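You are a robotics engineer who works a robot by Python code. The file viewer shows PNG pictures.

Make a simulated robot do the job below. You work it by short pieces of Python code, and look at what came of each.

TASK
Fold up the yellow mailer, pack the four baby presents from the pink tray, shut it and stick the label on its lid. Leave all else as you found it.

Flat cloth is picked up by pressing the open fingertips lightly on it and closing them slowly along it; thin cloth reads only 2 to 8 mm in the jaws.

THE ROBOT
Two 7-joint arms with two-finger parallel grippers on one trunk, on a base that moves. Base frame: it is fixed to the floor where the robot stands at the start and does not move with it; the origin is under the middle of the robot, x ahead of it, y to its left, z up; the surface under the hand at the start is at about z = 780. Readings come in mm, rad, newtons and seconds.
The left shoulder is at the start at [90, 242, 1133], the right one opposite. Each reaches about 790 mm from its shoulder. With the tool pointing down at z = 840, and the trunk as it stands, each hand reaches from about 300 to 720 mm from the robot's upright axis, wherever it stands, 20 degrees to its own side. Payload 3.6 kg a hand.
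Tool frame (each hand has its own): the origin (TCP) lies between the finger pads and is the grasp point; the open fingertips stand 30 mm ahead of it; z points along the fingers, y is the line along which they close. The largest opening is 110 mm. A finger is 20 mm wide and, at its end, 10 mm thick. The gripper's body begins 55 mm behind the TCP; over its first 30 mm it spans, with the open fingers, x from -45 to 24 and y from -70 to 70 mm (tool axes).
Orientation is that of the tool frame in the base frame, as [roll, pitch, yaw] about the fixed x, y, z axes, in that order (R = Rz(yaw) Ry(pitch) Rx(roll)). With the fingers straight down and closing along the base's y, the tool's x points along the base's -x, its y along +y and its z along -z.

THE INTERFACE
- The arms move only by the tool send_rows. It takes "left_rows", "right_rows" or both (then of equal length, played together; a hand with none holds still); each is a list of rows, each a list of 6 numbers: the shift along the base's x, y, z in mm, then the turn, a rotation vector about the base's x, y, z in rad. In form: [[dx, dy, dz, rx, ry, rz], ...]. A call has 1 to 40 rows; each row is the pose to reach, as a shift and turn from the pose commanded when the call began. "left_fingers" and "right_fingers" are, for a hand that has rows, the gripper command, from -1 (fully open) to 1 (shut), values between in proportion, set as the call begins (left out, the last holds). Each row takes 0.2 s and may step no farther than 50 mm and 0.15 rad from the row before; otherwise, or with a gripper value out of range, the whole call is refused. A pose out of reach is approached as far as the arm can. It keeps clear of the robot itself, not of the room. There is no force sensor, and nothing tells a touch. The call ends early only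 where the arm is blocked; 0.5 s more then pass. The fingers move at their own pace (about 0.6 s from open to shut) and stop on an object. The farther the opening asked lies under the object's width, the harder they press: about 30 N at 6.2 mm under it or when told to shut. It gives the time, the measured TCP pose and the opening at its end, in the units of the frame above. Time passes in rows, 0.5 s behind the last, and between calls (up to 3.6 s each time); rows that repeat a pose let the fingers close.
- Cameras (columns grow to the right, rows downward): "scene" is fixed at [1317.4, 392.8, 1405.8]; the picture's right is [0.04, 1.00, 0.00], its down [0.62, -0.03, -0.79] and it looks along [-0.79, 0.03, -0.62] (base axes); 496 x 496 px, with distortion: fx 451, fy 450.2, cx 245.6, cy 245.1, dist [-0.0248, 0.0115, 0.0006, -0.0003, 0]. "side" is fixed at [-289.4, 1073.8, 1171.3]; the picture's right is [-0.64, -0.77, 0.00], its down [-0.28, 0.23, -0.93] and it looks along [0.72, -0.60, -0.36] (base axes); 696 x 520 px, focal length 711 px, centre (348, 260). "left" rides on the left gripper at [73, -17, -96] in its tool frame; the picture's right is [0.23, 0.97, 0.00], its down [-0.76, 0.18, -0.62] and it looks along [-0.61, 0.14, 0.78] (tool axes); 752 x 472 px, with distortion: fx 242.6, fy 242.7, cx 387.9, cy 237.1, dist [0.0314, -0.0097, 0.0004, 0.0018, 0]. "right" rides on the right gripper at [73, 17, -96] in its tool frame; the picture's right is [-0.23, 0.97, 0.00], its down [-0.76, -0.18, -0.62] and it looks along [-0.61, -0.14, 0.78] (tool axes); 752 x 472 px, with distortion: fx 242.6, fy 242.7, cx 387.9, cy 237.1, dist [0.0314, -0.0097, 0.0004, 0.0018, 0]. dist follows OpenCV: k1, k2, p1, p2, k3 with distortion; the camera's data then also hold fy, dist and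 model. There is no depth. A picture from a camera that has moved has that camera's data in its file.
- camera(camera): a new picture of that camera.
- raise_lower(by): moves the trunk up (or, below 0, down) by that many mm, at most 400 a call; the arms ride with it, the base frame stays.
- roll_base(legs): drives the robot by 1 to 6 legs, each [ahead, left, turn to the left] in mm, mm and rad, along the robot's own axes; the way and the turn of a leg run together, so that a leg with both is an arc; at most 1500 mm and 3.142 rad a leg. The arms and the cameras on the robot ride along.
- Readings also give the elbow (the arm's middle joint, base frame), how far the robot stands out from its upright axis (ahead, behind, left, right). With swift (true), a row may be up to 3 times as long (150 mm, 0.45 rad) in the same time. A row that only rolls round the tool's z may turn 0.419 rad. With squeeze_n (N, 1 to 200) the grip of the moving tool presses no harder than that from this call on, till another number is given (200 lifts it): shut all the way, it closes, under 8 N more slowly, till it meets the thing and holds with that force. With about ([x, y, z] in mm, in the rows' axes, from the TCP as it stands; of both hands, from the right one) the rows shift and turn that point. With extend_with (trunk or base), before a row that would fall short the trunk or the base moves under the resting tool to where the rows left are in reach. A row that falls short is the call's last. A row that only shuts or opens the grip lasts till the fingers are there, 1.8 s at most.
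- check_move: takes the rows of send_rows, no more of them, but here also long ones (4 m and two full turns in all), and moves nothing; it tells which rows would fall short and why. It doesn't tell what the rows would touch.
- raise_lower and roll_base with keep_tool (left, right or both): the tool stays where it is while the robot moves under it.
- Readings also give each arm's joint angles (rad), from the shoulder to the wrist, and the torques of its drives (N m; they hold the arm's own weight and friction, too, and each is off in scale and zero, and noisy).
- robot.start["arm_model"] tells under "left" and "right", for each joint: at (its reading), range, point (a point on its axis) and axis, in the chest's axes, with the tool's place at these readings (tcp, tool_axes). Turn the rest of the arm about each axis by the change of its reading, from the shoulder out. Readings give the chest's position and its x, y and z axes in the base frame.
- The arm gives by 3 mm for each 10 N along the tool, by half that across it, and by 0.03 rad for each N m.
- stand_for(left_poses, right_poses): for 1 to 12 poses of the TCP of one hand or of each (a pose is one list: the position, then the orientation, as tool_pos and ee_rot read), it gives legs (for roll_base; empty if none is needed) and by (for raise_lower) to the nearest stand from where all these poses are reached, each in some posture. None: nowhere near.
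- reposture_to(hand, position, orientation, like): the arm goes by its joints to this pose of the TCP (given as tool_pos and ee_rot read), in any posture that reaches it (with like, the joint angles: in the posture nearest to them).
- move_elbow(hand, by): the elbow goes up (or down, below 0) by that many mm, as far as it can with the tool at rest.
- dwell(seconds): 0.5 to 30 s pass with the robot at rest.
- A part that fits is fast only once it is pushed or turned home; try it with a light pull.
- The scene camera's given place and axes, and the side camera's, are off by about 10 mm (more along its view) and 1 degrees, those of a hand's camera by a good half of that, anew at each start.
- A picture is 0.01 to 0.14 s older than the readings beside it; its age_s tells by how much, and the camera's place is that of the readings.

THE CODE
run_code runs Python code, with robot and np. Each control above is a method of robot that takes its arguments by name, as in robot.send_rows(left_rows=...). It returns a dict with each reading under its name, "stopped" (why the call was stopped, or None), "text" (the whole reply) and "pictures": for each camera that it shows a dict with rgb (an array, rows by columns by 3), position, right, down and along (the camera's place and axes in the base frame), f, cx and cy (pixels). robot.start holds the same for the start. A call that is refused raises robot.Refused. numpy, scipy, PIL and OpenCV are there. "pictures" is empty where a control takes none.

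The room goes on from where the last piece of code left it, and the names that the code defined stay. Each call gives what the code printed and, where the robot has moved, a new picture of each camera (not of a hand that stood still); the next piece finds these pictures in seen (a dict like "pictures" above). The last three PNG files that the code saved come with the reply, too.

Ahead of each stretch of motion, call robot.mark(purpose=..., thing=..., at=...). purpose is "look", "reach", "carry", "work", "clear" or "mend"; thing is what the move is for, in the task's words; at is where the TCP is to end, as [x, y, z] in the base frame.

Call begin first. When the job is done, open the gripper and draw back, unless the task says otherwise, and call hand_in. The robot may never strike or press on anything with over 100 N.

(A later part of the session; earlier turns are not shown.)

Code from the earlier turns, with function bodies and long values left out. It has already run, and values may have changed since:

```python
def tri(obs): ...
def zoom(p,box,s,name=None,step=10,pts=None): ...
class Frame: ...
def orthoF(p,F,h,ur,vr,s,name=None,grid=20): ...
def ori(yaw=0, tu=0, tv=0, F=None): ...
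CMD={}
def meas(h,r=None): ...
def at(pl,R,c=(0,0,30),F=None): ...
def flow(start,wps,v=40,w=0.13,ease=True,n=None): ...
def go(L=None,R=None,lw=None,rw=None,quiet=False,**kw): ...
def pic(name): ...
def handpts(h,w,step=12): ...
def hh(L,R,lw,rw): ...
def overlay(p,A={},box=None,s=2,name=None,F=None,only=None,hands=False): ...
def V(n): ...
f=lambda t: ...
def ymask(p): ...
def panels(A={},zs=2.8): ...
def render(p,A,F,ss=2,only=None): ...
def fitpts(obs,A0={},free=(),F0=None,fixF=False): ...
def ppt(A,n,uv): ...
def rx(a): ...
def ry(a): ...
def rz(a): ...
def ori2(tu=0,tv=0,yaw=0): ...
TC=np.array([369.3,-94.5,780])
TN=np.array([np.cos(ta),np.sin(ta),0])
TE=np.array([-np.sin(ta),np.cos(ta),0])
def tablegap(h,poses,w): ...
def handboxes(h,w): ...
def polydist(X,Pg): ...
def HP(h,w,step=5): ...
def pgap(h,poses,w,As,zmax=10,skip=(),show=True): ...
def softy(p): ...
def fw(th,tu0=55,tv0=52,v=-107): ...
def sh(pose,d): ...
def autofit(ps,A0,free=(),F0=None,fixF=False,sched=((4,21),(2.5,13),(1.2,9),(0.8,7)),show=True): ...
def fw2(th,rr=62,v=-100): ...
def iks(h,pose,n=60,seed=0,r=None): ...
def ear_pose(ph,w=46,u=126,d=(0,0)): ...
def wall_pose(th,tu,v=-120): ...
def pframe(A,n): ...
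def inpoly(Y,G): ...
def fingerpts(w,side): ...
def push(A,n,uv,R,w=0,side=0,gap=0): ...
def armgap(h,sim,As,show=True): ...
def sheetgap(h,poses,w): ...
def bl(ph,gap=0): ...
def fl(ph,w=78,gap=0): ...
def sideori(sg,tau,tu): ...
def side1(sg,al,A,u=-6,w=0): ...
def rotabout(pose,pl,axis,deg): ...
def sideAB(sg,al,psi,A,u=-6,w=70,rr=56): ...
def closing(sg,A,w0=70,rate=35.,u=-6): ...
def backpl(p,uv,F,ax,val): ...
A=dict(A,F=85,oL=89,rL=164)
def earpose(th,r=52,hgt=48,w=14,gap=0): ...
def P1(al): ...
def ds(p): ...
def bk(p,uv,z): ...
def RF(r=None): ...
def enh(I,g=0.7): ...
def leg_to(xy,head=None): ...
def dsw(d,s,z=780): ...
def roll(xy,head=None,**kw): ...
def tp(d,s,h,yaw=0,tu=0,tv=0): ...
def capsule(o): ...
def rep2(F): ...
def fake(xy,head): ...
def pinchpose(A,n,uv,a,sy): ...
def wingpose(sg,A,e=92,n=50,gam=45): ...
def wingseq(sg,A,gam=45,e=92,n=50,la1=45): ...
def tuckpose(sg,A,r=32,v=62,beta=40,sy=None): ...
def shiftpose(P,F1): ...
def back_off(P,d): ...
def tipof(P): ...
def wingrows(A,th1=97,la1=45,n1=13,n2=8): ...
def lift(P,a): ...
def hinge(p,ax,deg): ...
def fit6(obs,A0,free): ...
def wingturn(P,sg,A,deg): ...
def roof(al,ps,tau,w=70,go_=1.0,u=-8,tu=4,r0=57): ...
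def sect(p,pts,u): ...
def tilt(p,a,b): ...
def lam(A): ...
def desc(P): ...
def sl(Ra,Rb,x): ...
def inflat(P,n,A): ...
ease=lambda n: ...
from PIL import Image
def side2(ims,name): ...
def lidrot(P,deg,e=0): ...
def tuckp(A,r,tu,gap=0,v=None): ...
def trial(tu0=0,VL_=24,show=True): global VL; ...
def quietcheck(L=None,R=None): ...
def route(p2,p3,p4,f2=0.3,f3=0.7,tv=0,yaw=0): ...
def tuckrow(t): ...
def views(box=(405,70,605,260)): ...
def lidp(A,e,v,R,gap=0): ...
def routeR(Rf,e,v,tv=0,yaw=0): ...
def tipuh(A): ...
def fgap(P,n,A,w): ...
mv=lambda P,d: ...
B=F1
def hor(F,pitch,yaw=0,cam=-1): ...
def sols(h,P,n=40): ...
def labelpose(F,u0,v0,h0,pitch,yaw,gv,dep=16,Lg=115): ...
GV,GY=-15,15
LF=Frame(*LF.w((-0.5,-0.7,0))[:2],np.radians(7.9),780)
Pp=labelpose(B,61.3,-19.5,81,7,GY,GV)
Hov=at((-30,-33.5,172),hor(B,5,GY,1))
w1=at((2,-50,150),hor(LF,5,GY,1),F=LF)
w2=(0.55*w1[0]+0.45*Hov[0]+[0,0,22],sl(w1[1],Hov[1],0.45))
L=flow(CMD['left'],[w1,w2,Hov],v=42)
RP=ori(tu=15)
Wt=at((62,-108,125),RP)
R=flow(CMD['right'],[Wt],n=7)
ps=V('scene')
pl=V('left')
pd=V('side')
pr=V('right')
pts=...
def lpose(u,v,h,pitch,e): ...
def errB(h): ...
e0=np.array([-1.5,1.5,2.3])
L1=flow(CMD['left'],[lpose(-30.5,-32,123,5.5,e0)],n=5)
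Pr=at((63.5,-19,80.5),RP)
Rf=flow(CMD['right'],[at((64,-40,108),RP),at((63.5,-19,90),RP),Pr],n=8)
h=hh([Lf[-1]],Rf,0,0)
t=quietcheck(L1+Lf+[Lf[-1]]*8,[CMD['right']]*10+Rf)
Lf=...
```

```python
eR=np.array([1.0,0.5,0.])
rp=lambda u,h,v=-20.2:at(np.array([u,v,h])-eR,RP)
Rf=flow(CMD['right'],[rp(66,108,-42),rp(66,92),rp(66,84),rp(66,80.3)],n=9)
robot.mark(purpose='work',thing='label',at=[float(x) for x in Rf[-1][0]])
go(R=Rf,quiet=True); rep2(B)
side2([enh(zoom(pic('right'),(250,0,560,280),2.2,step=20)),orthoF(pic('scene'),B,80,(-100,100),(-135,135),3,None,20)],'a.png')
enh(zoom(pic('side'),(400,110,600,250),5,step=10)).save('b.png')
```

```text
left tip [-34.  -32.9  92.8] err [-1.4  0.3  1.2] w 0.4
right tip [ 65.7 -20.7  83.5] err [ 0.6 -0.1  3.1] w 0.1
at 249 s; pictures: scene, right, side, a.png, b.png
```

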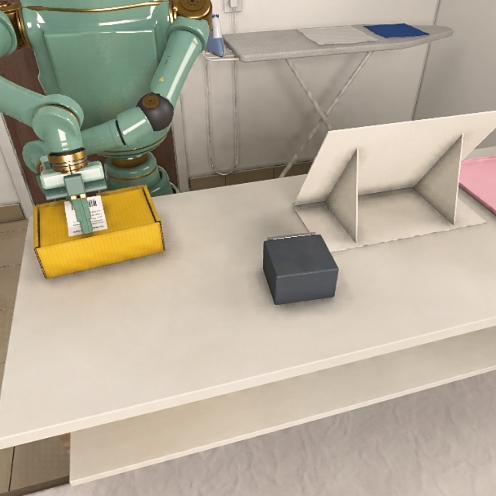

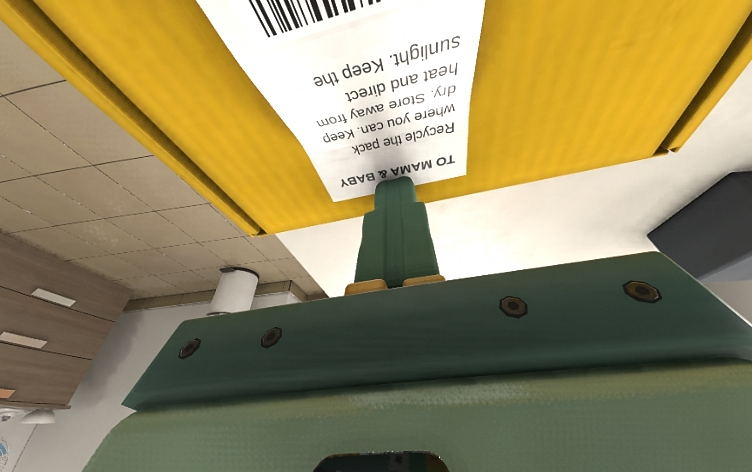

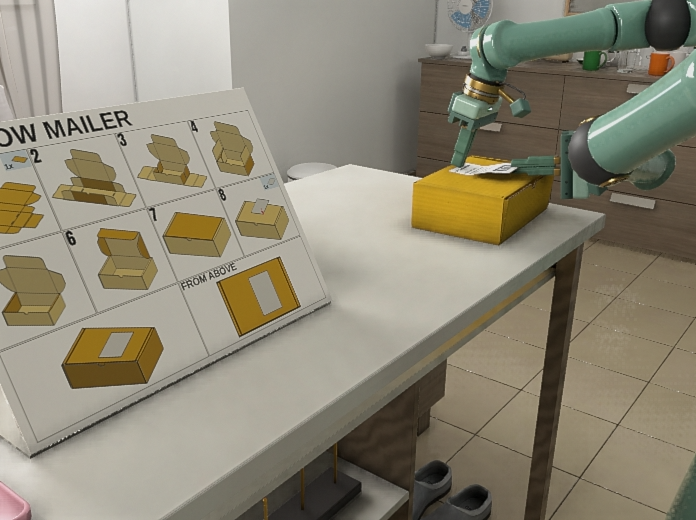

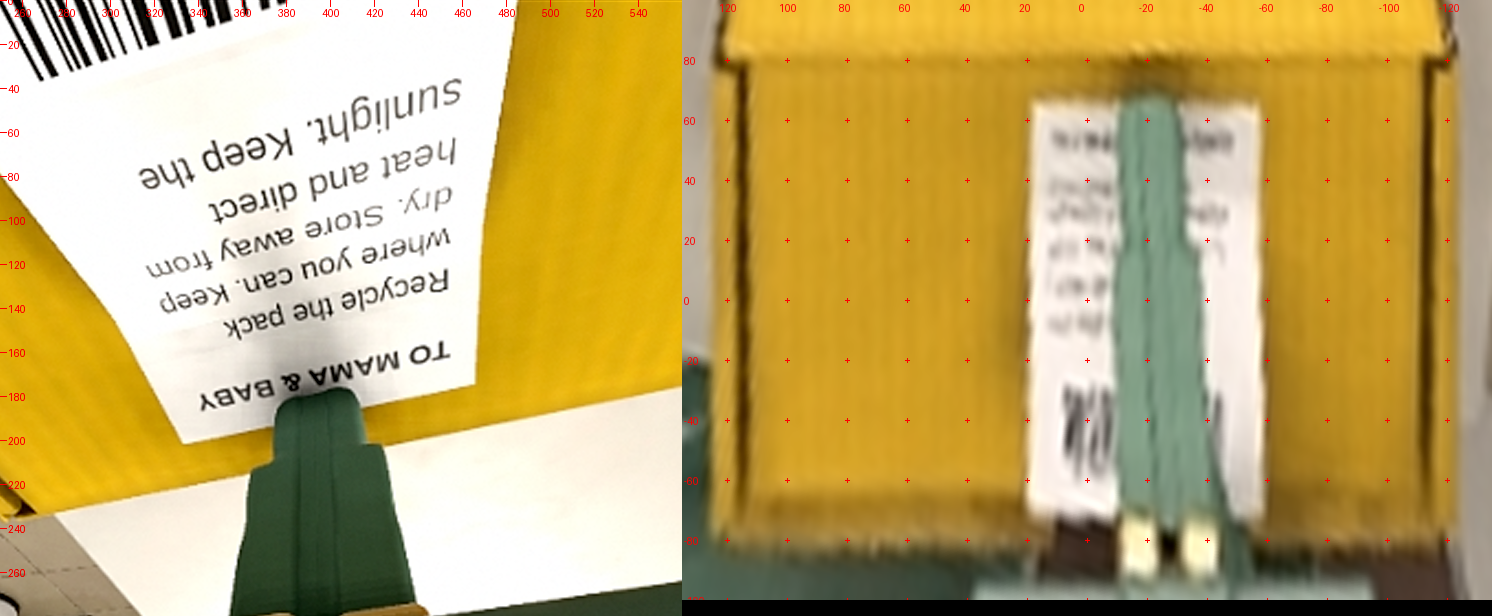

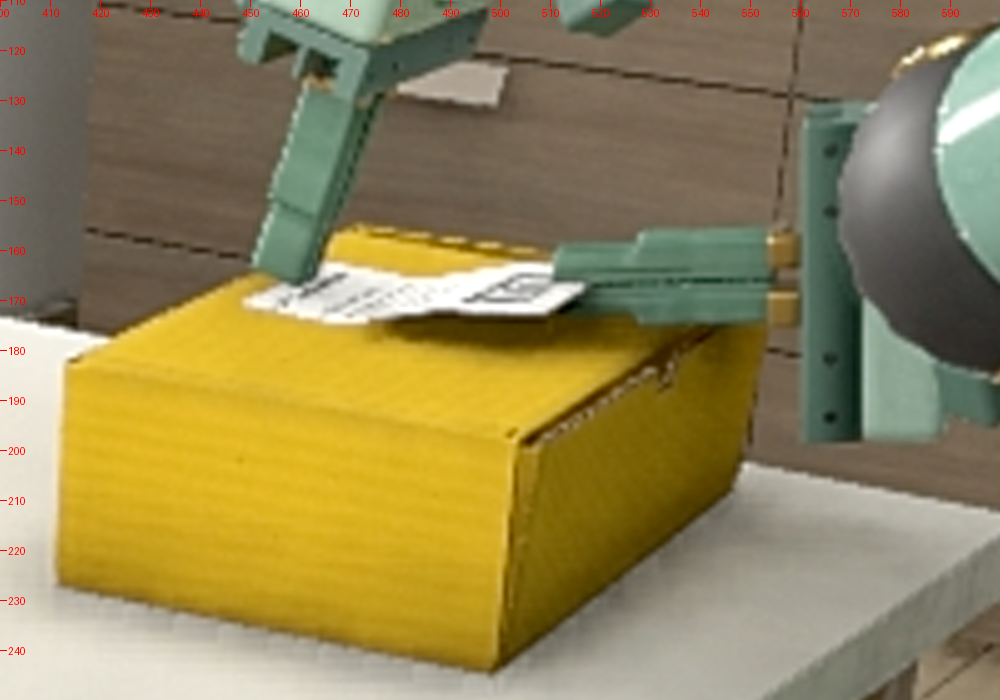

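```python
L0=CMD['left']; b1=back_off(mv(L0,(0,0,1)),14); b2=back_off(mv(L0,(0,0,2)),34)
End=at((-105,150,135),hor(B,22,-5,1))
L=[mv(L0,(0,0,0.8)),mv(L0,(0,0,1))]+flow(mv(L0,(0,0,1)),[b1,b2,at((-84,-12,112),hor(B,10,12,1)),End],v=30)
g=pgap('left',L,6,A,zmax=30); h=hh(L,None,6,0); t=quietcheck(L); print(t,len(L)); print(np.array([tipof(p) for p in L]).round())
if 'every row' in t and h>25:
    robot.mark(purpose='clear',thing='label',at=[float(x) for x in End[0]])
    go(L=L,lw=6,quiet=True); rep2(B)
    side2([enh(zoom(pic('right'),(200,0,560,280),1.9,step=20)),orthoF(pic('scene'),B,80,(-100,100),(-135,135),3,None,20)],'a.png')
    enh(zoom(pic('side'),(400,110,600,250),5,step=10)).save('b.png')
```

```text
panel gap lid:-1 lid:0 F:2 F:4 F:13 F:20 F:28 F:36 F:43 F:48 F:49 F:50 F:53
hand gap [ 60  60  62  64  59  55  56  60  73  90 107 123 138]
left hand would fall short: row 11, 12, 13 (row 11: the arm would meet the robot's body; short by 19.0 mm and 0.035 rad; another posture of the arm reaches the last pose; with extend_with the robot looks for a place from which the rows are in reach) 13
[[ -33.  -33.   92.]
 [ -33.  -33.   93.]
 [ -48.  -37.   95.]
 [ -65.  -42.   98.]
 [ -78.  -28.  105.]
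 [ -86.   -6.  114.]
 [ -94.   17.  120.]
 [-101.   42.  125.]
 [-105.   68.  130.]
 [-108.   92.  133.]
 [-108.  114.  135.]
 [-107.  133.  135.]
 [-105.  150.  135.]]
at 249 s; pictures: scene, side
```

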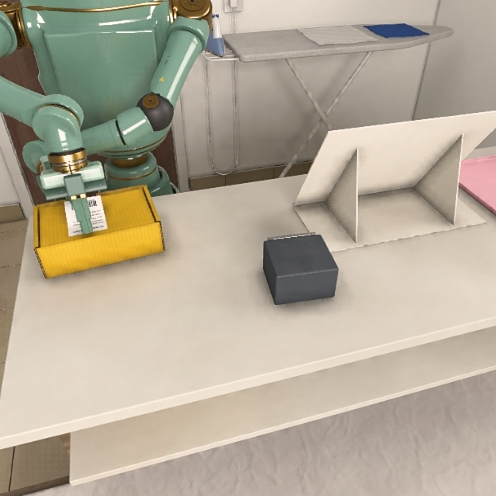

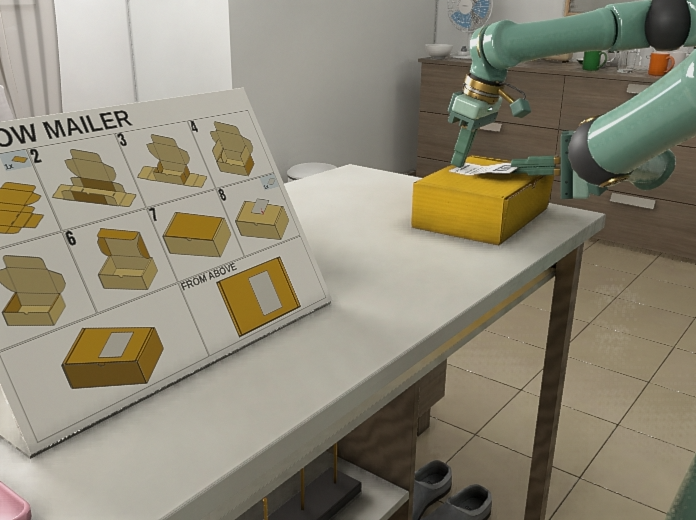

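```python
b1=back_off(mv(L0,(0,0,2.2)),14); b2=back_off(mv(L0,(0,0,3)),33)
End=at((-50,220,150),hor(B,8,-8,1))
L=[mv(L0,(0.3,0,1.8)),mv(L0,(0.3,0,2.2))]+flow(mv(L0,(0,0,2.2)),[b1,b2,at((-76,-14,114),hor(B,7,12,1)),at((-66,100,140),hor(B,7,2,1)),End],v=34)
g=pgap('left',L,6,A,zmax=30); h=hh(L,None,6,0); t=quietcheck(L); print(t,len(L)); sheetgap('left',L[-2:],6); print(np.array([tipof(p) for p in L]).round())
if 'every row' in t and h>25:
    robot.mark(purpose='clear',thing='label',at=[float(x) for x in End[0]])
    go(L=L,lw=6,quiet=True); rep2(B)
    side2([enh(zoom(pic('right'),(200,0,560,280),1.9,step=20)),orthoF(pic('scene'),B,80,(-100,100),(-135,135),3,None,20)],'a.png')
    enh(zoom(pic('side'),(400,110,600,250),5,step=10)).save('b.png')
```

```text
panel gap lid:0 lid:1 F:3 F:8 F:20 F:28 F:36 F:42 iL:46 oL:49 oL:58 oL:73 oL:88 oL:103
hand gap [ 59  59  62  61  51  45  39  54  81 109 135 154 171 186]
every row is in reach 14
sheet gap [274, 259]
[[-32. -33.  93.]
 [-32. -33.  94.]
 [-51. -38.  96.]
 [-68. -39. 101.]
 [-76. -18. 113.]
 [-77.   7. 121.]
 [-75.  36. 129.]
 [-70.  69. 135.]
 [-66. 102. 140.]
 [-62. 132. 144.]
 [-59. 159. 147.]
 [-56. 182. 148.]
 [-53. 202. 149.]
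 [-50. 220. 150.]]
left tip [-51.6 222.2 151.3] err [-1.7  2.2  1.2] w 6.5
right tip [ 65.7 -20.7  83.6] err [ 0.6 -0.1  3.2] w 0.1
at 253 s; pictures: scene, left, side, a.png, b.png
```

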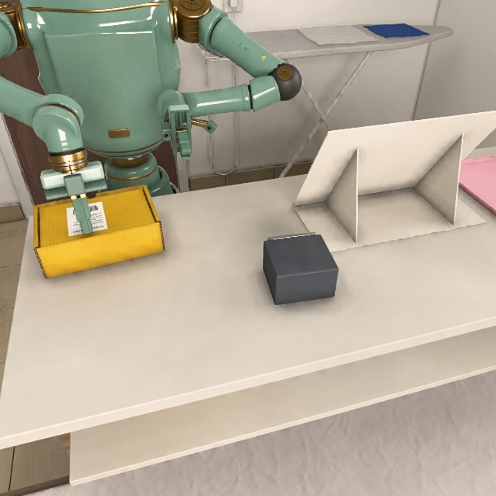

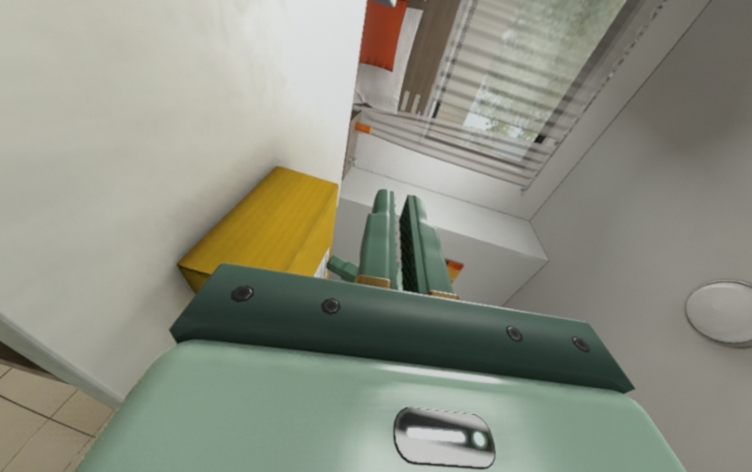

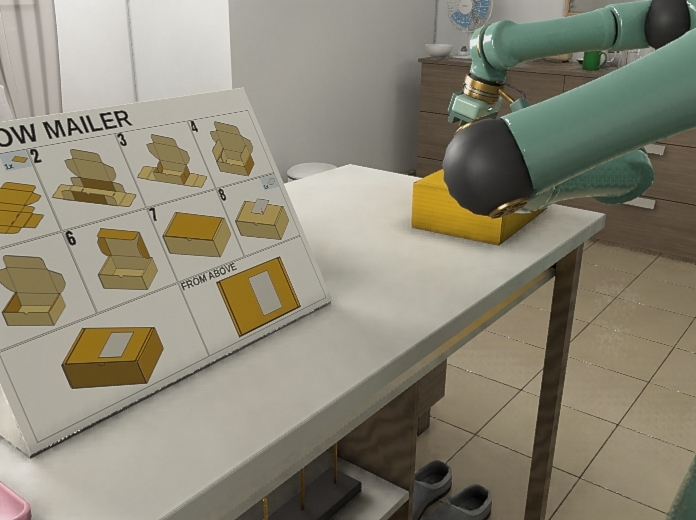

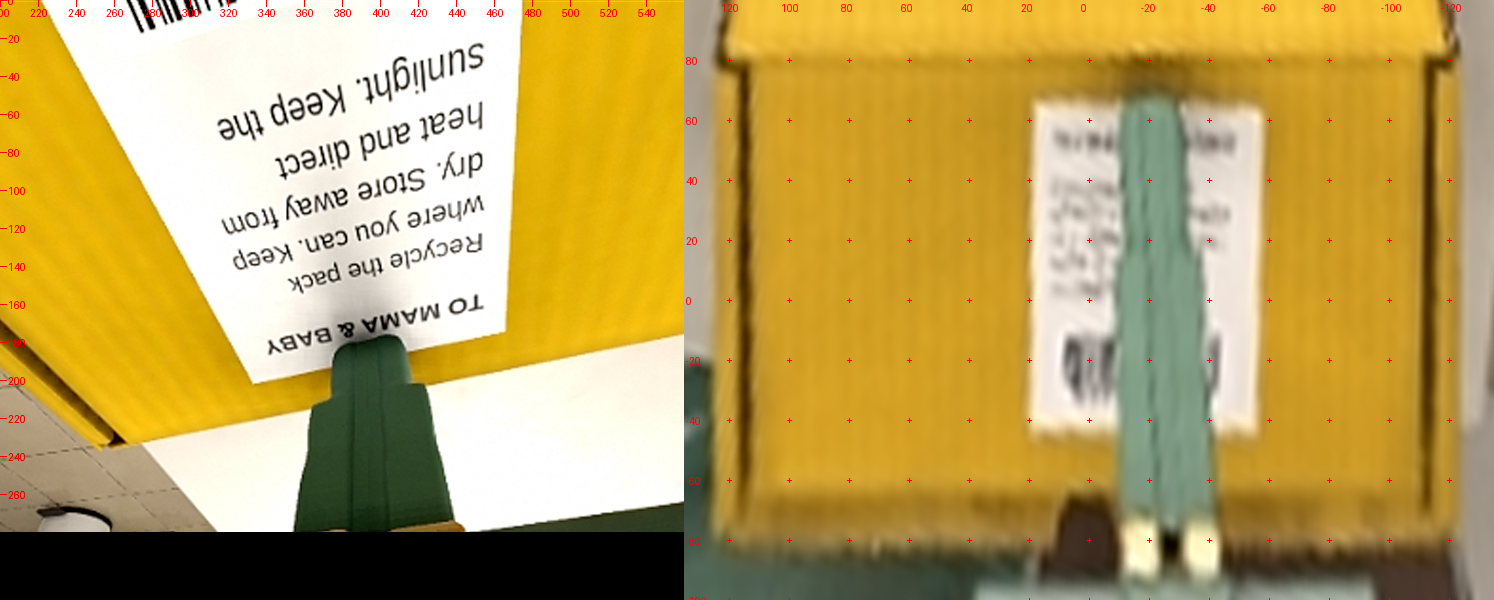

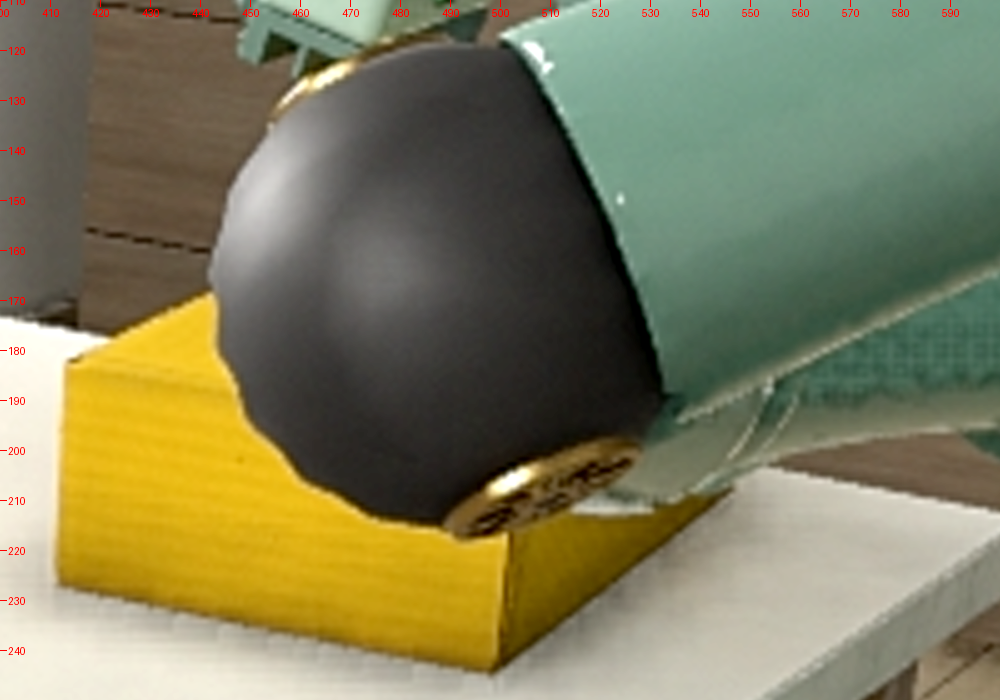

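```python
hcmd=lambda u:80.3+(76.6-80.3)*(66-u)/(66+31)
R=[rp(u,hcmd(u)) for u in(62,55,47,39,31,24,19)]
robot.mark(purpose='work',thing='label',at=[float(x) for x in rp(-31,hcmd(-31))[0]])
go(R=R,quiet=True); rep2(B)
side2([enh(zoom(pic('right'),(200,0,560,280),1.9,step=20)),orthoF(pic('scene'),B,80,(-100,100),(-135,135),3,None,20)],'a.png')
```

```text
left tip [-51.5 222.4 151.2] err [-1.5  2.4  1.1] w 6.5
right tip [ 19.6 -20.5  83.1] err [1.2 0.2 4.5] w 0.1
at 255 s; pictures: scene, right, side, a.png
```

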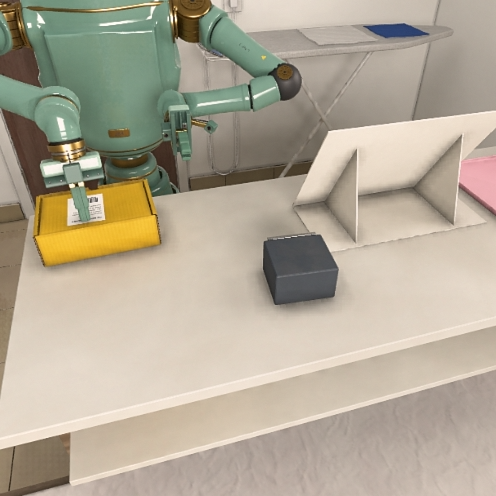

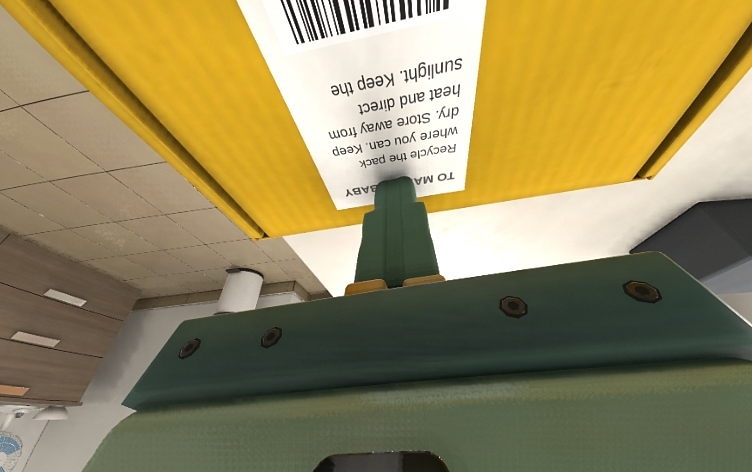

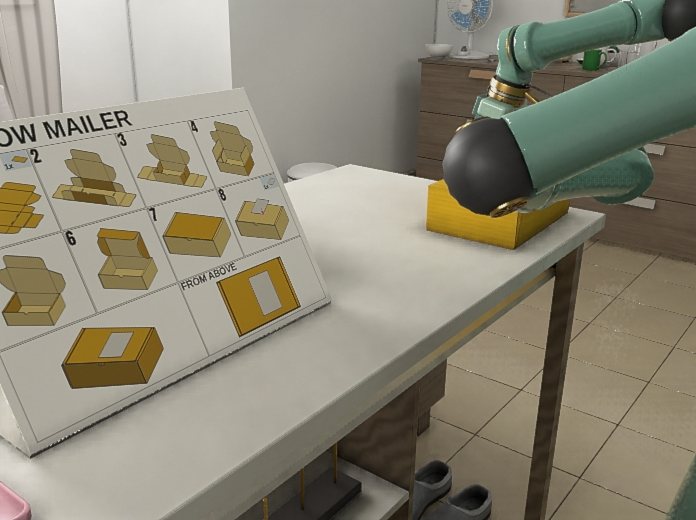

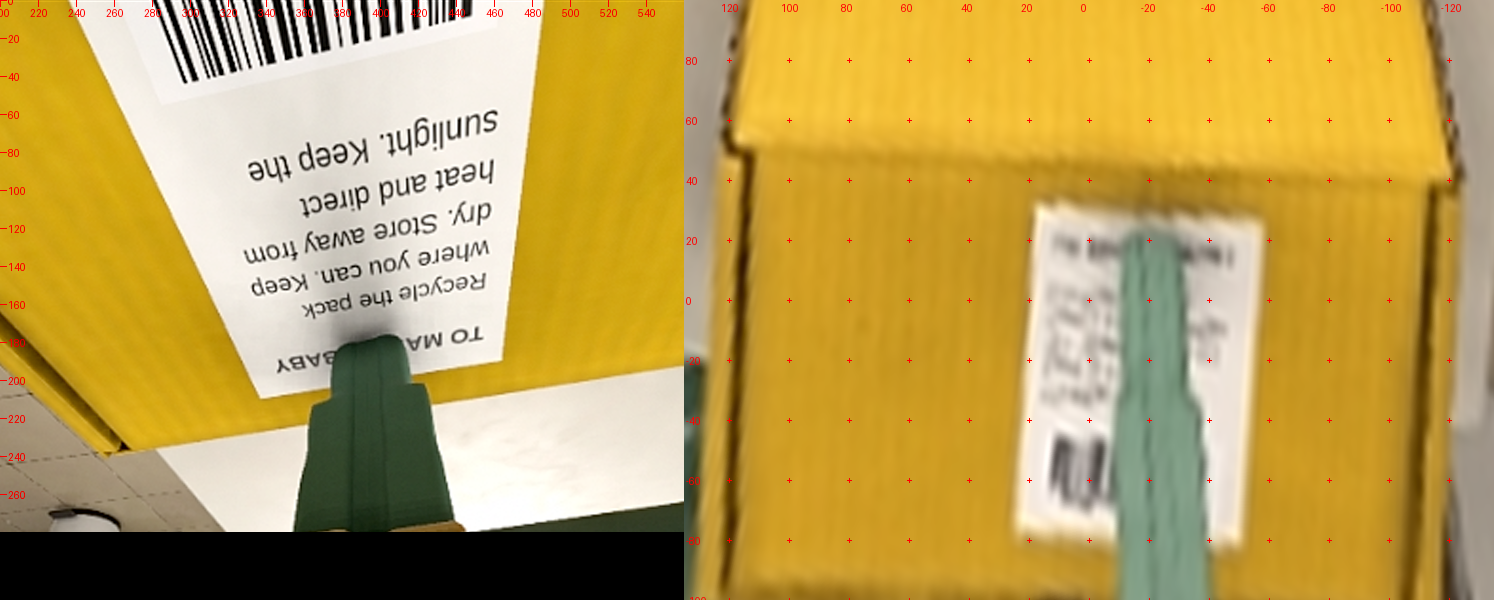

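```python
B0_=B; B=Frame(*B0_.w((-34.5,3.3,0))[:2],B0_.a-np.radians(2.9),780)
print(tipof(meas('right')),'front corners to table edge',[round(float((B.w((-87,s*123,0))-TC)@TN),0) for s in(1,-1)],[round(float((B.w((s*80,-124,0))-TC)@TE),0) for s in(1,-1)])
rp=lambda u,h,v=-19.7:at(np.array([u,v,h])-np.array([0.7,0,0]),RP)
robot.mark(purpose='work',thing='label',at=[float(x) for x in rp(-29.3,76.4)[0]])
for uc in(30,13,-4,-21,-39):
    hc=83.3-(56-uc)*0.0155; hp=hc-(81-uc)/155*3.4-2.8; u=uc+9.7
    c=tipof(CMD['right']); c[0]+=0.7
    R=[rp(c[0],hc+4,c[1]),rp((c[0]+u)/2,hc+8),rp(u,hc+6),rp(u,hc),rp(u,hp)]
    go(R=R,quiet=True); print(uc,tipof(meas('right')).round(1),errB('right').round(1))
side2([enh(zoom(pic('right'),(200,0,560,280),1.9,step=20)),orthoF(pic('scene'),B,80,(-100,100),(-135,135),3,None,20)],'a.png')
```

```text
[ 55.202 -21.039  83.111] front corners to table edge [39.0, 47.0] [45.0, 40.0]
30 [ 39.  -20.9  82.5] [-0.  -1.2  3.5]
13 [ 22.7 -19.4  81.6] [0.6 0.3 3.3]
-4 [  4.9 -19.1  83. ] [-0.3  0.6  5.2]
-21 [-12.7 -19.5  82.1] [-0.9  0.2  5. ]
-39 [-28.9 -20.2  80.2] [ 1.  -0.5  3.8]
at 261 s; pictures: scene, right, side, a.png
```

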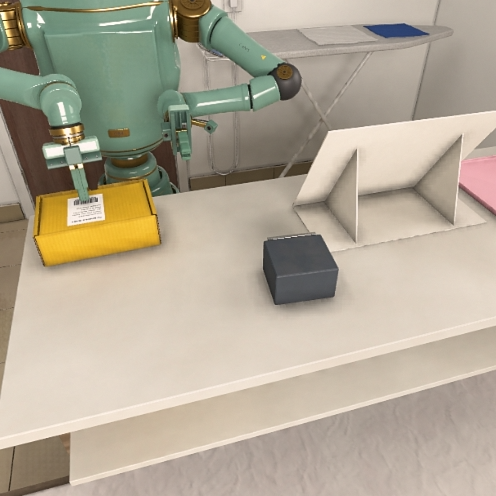

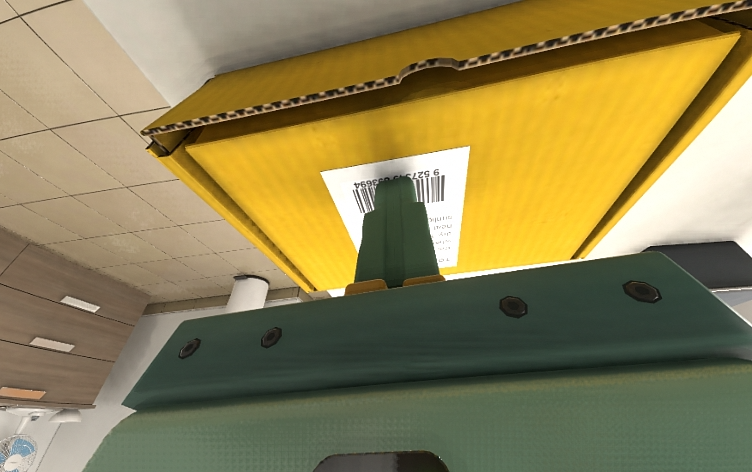

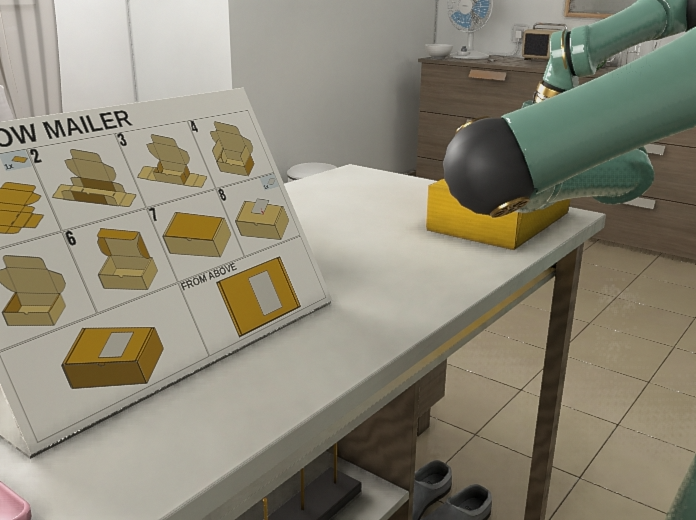

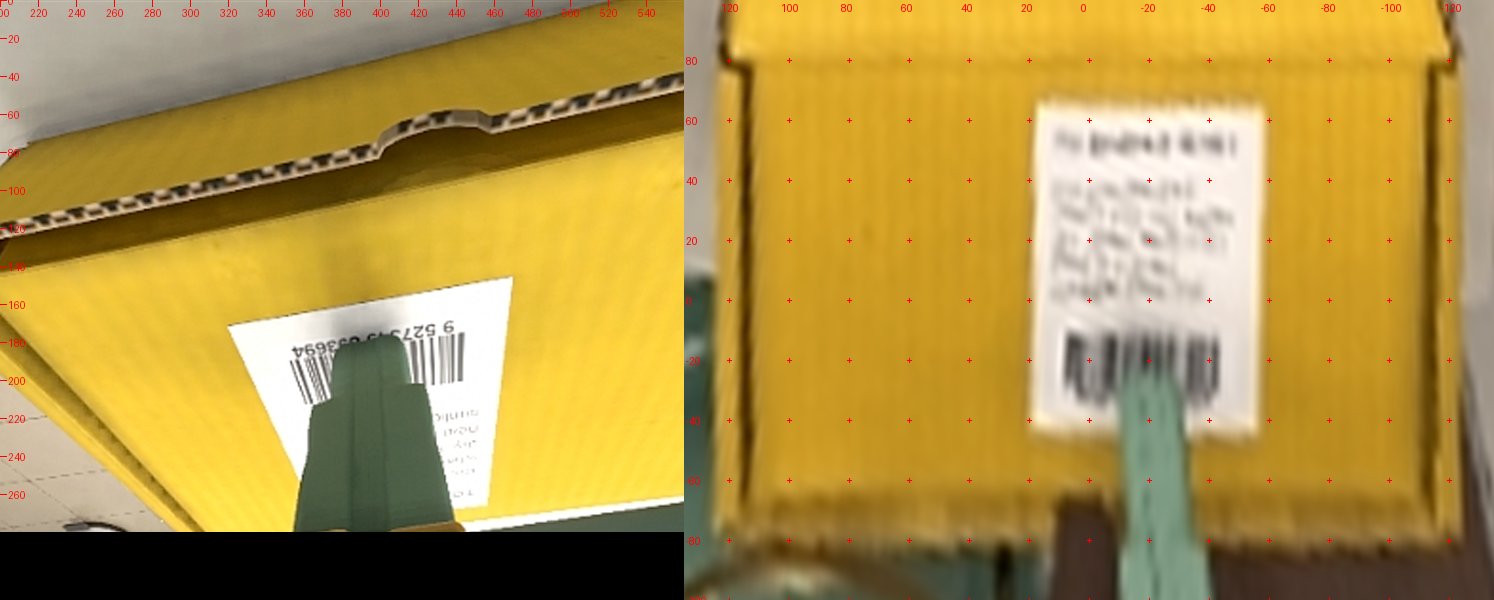

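```python
pr=V('right'); ps=V('scene'); pd=V('side')
obs=[(pr,'F',(-157,-120),(143,133)),(pr,'F',(-79,-120),(218,76)),(pr,'lid',(312,-112),(186,149)),(pr,'lid',(312,112),(740,33)),(pr,'lid',(157,-112),(318,290)),(pr,'lid',(157,112),(571,259)),
(pr,'F',(-157,-12),(400,80)),(pr,'F',(-157,12),(459,67)),(ps,'base',(79,-123),(44,265.5)),(ps,'base',(79,123),(160.5,244)),(pd,'base',(79,123),(427,230)),(pd,'base',(-79,123),(515,249))]
F2,A3=fitpts(obs,A,free=('lid','F','B')); print(ppt(A3,'lid',(312,0)),ppt(A3,'F',(-157,40)))
for uv in[(320,171),(470,145)]: print('label corner',F2.l(bk(pr,uv,780+77.6)).round(1))
side2([enh(zoom(pr,(120,90,260,220),5,step=20)),enh(zoom(pr,(620,0,752,130),5,step=20))],'a.png')
```

```text
frame [457.1  99.  780. ] 15.09 {'lid': np.float64(93.4), 'F': np.float64(84.9), 'B': np.float64(88.2)} res [-3.1  3.6  0.1  0.2 -0.1 -0.4  0.2 -0.2  1.6  0.6 -2.4 -0.4 -2.4  1.3  5.1 -1.   1.  -0.7  0.7 -1.8 -0.3 -1.8 -1.  -1.2]
[-73.404  -0.     73.712] [-84.528  40.     79.216]
label corner [-51.5 -56.2  77.6]
label corner [-50.2  17.9  77.6]
at 261 s; pictures: a.png
```

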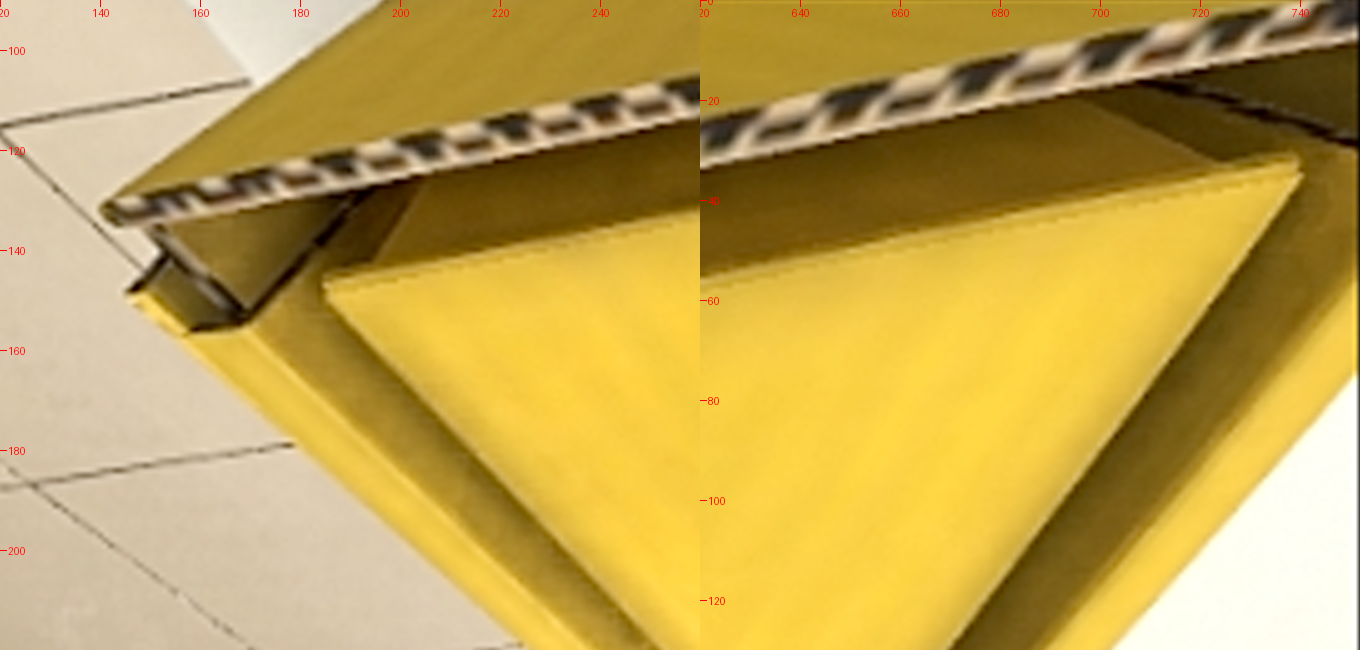

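```python
B=F2; A.update(A3)
R=flow(CMD['right'],[mv(CMD['right'],(0,0,14)),mv(CMD['right'],(-2,-20,70)),mv(CMD['right'],(-8,-70,125))],n=8)
L=flow(CMD['left'],[at(tipof(CMD['left'])+np.array([-5,25,45]),hor(B,16,-12,1))],n=8)
h=hh(L,R,90,90); t=quietcheck(L,R); print(t); sheetgap('left',L[-1:],90)
if 'every row' in t and h>40:
    robot.mark(purpose='clear',thing='yellow mailer',at=[float(x) for x in R[-1][0]])
    go(L,R,lw=90,rw=90,quiet=True); rep2(B)
    pr=pic('right'); ps=pic('scene')
    side2([orthoF(pr,B,79,(-100,100),(-135,135),2.6,None,20),orthoF(ps,B,79,(-100,100),(-135,135),2.6,None,20)],'a.png')
    zoom(ps,(0,130,496,400),2.4,'b.png',step=40)
```

```text
hand gap [149 155 167 184 202 221 237 251]
left hand would fall short: row 4, 5, 6, 7, 8 (row 4: joint 4 at its end (1 is at the shoulder); short by 4.0 mm and 0.017 rad; the last pose is in reach with the trunk moved by 50.0 mm; with extend_with the robot looks for a place from which the rows are in reach)
sheet gap [249]
at 261 s; pictures: scene, side
```

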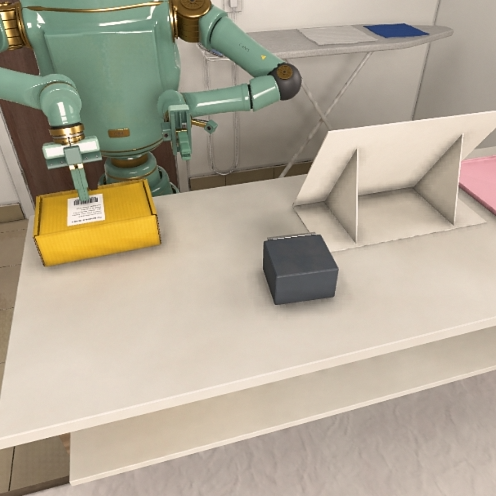

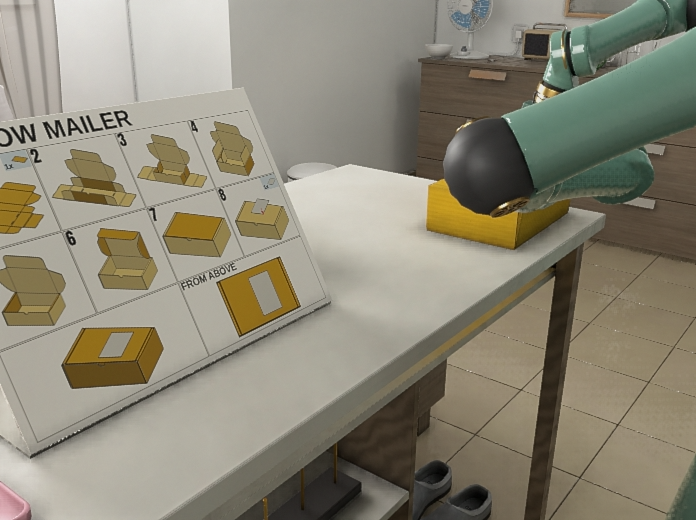

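```python
R1=flow(CMD['right'],[mv(CMD['right'],(0,-2,24))],n=2)
R2=flow(R1[-1],[mv(CMD['right'],(-2,-20,70)),mv(CMD['right'],(-8,-70,125))],n=6)
t=quietcheck(None,R1+R2); print(t)
if 'every row' in t:
    robot.mark(purpose='clear',thing='yellow mailer',at=[float(x) for x in R2[-1][0]])
    go(R=R1,quiet=True); go(R=R2,lw=90,rw=90,quiet=True); rep2(B)
    pr=pic('right'); ps=pic('scene')
    side2([orthoF(pr,B,79,(-100,100),(-135,135),2.6,None,20),orthoF(ps,B,79,(-100,100),(-135,135),2.6,None,20)],'a.png')
    zoom(ps,(0,130,496,400),2.4,'b.png',step=40)
```

```text
every row is in reach
left tip [-26.8 216.2 150.6] err [-0.6  2.6  0.6] w 90.2
right tip [-36.6 -91.4 201.1] err [ 1.2  0.2 -0.3] w 89.5
at 264 s; pictures: scene, right, left, side, a.png, b.png
```

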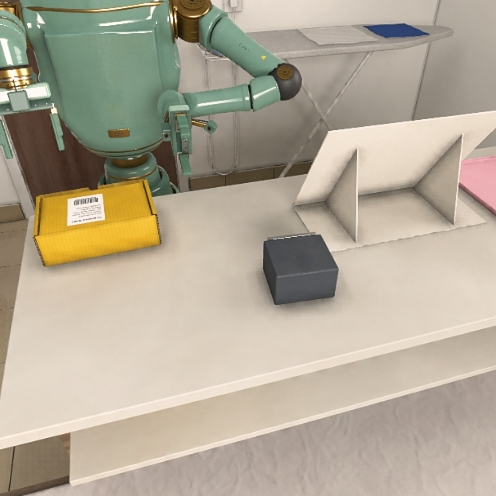

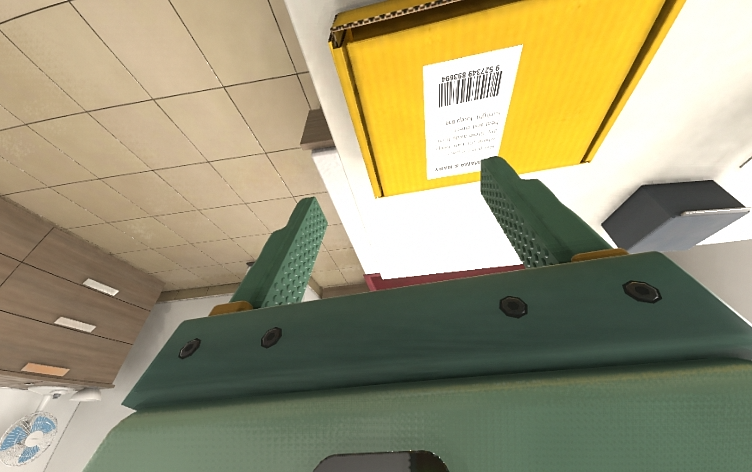

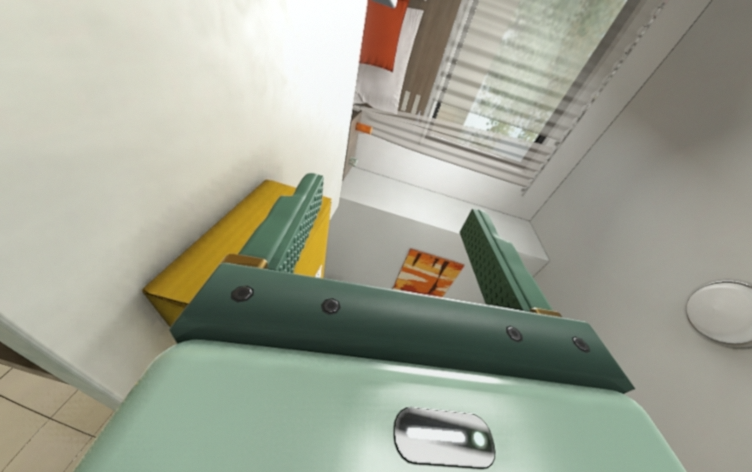

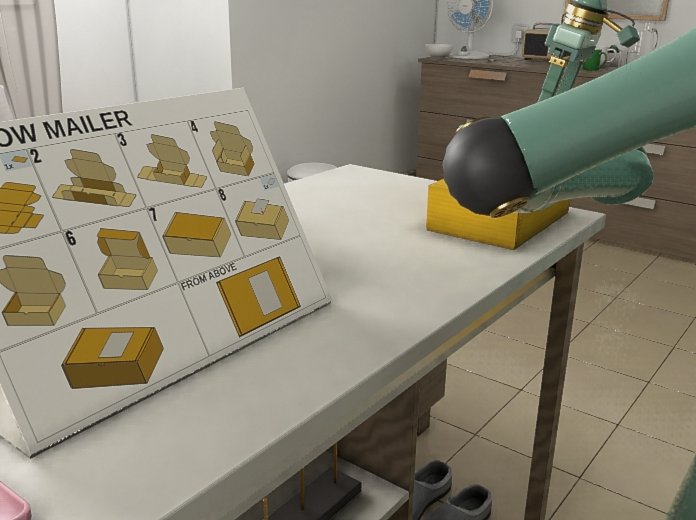

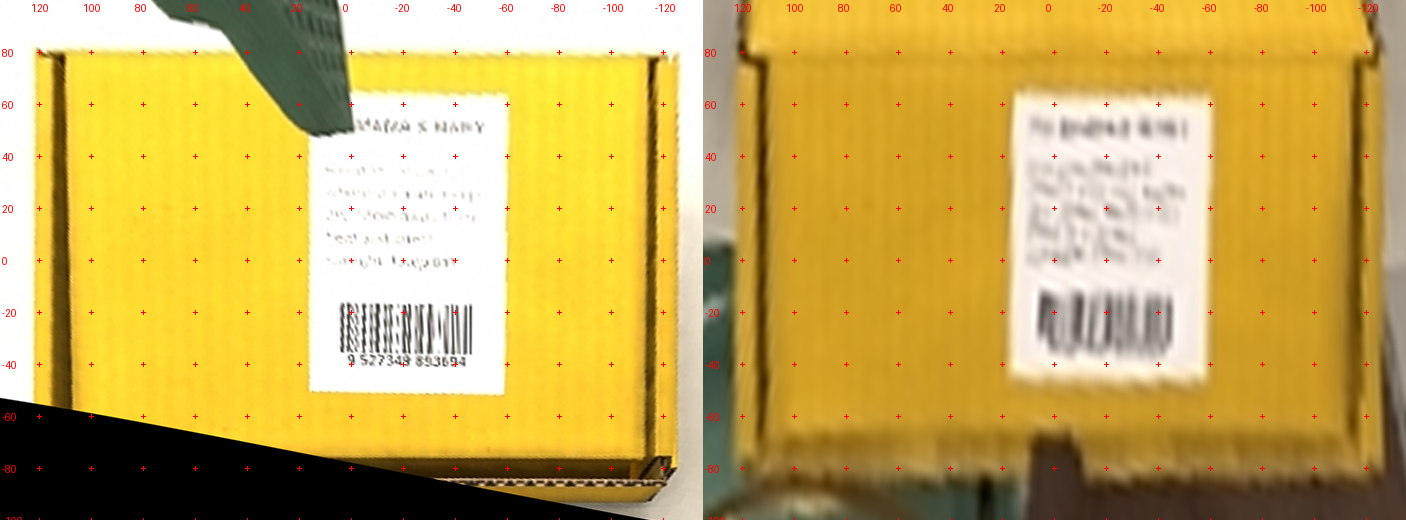

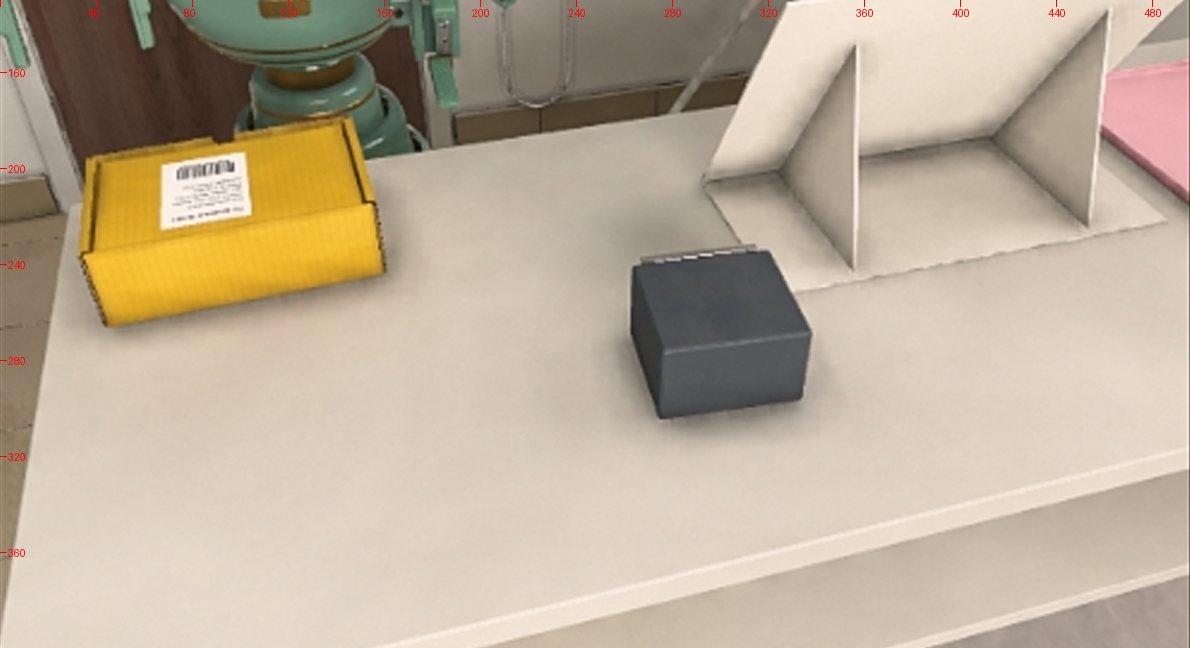

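```python
a=pic('right')['rgb'].astype(float); robot.dwell(seconds=4); pr2=pic('right'); b_=pr2['rgb'].astype(float)
side2([Image.fromarray(a.astype(np.uint8)).crop((310,0,700,210)).resize((780,420)),Image.fromarray(b_.astype(np.uint8)).crop((310,0,700,210)).resize((780,420))],'a.png')
S0=robot.start['pictures']
side2([Image.fromarray(S0['scene']['rgb']),Image.fromarray(pic('scene')['rgb'])],'b.png')
side2([Image.fromarray(S0['side']['rgb']),Image.fromarray(pic('side')['rgb'])],'c.png')
```

```text
at 268 s; pictures: scene, side, a.png, b.png, c.png
```

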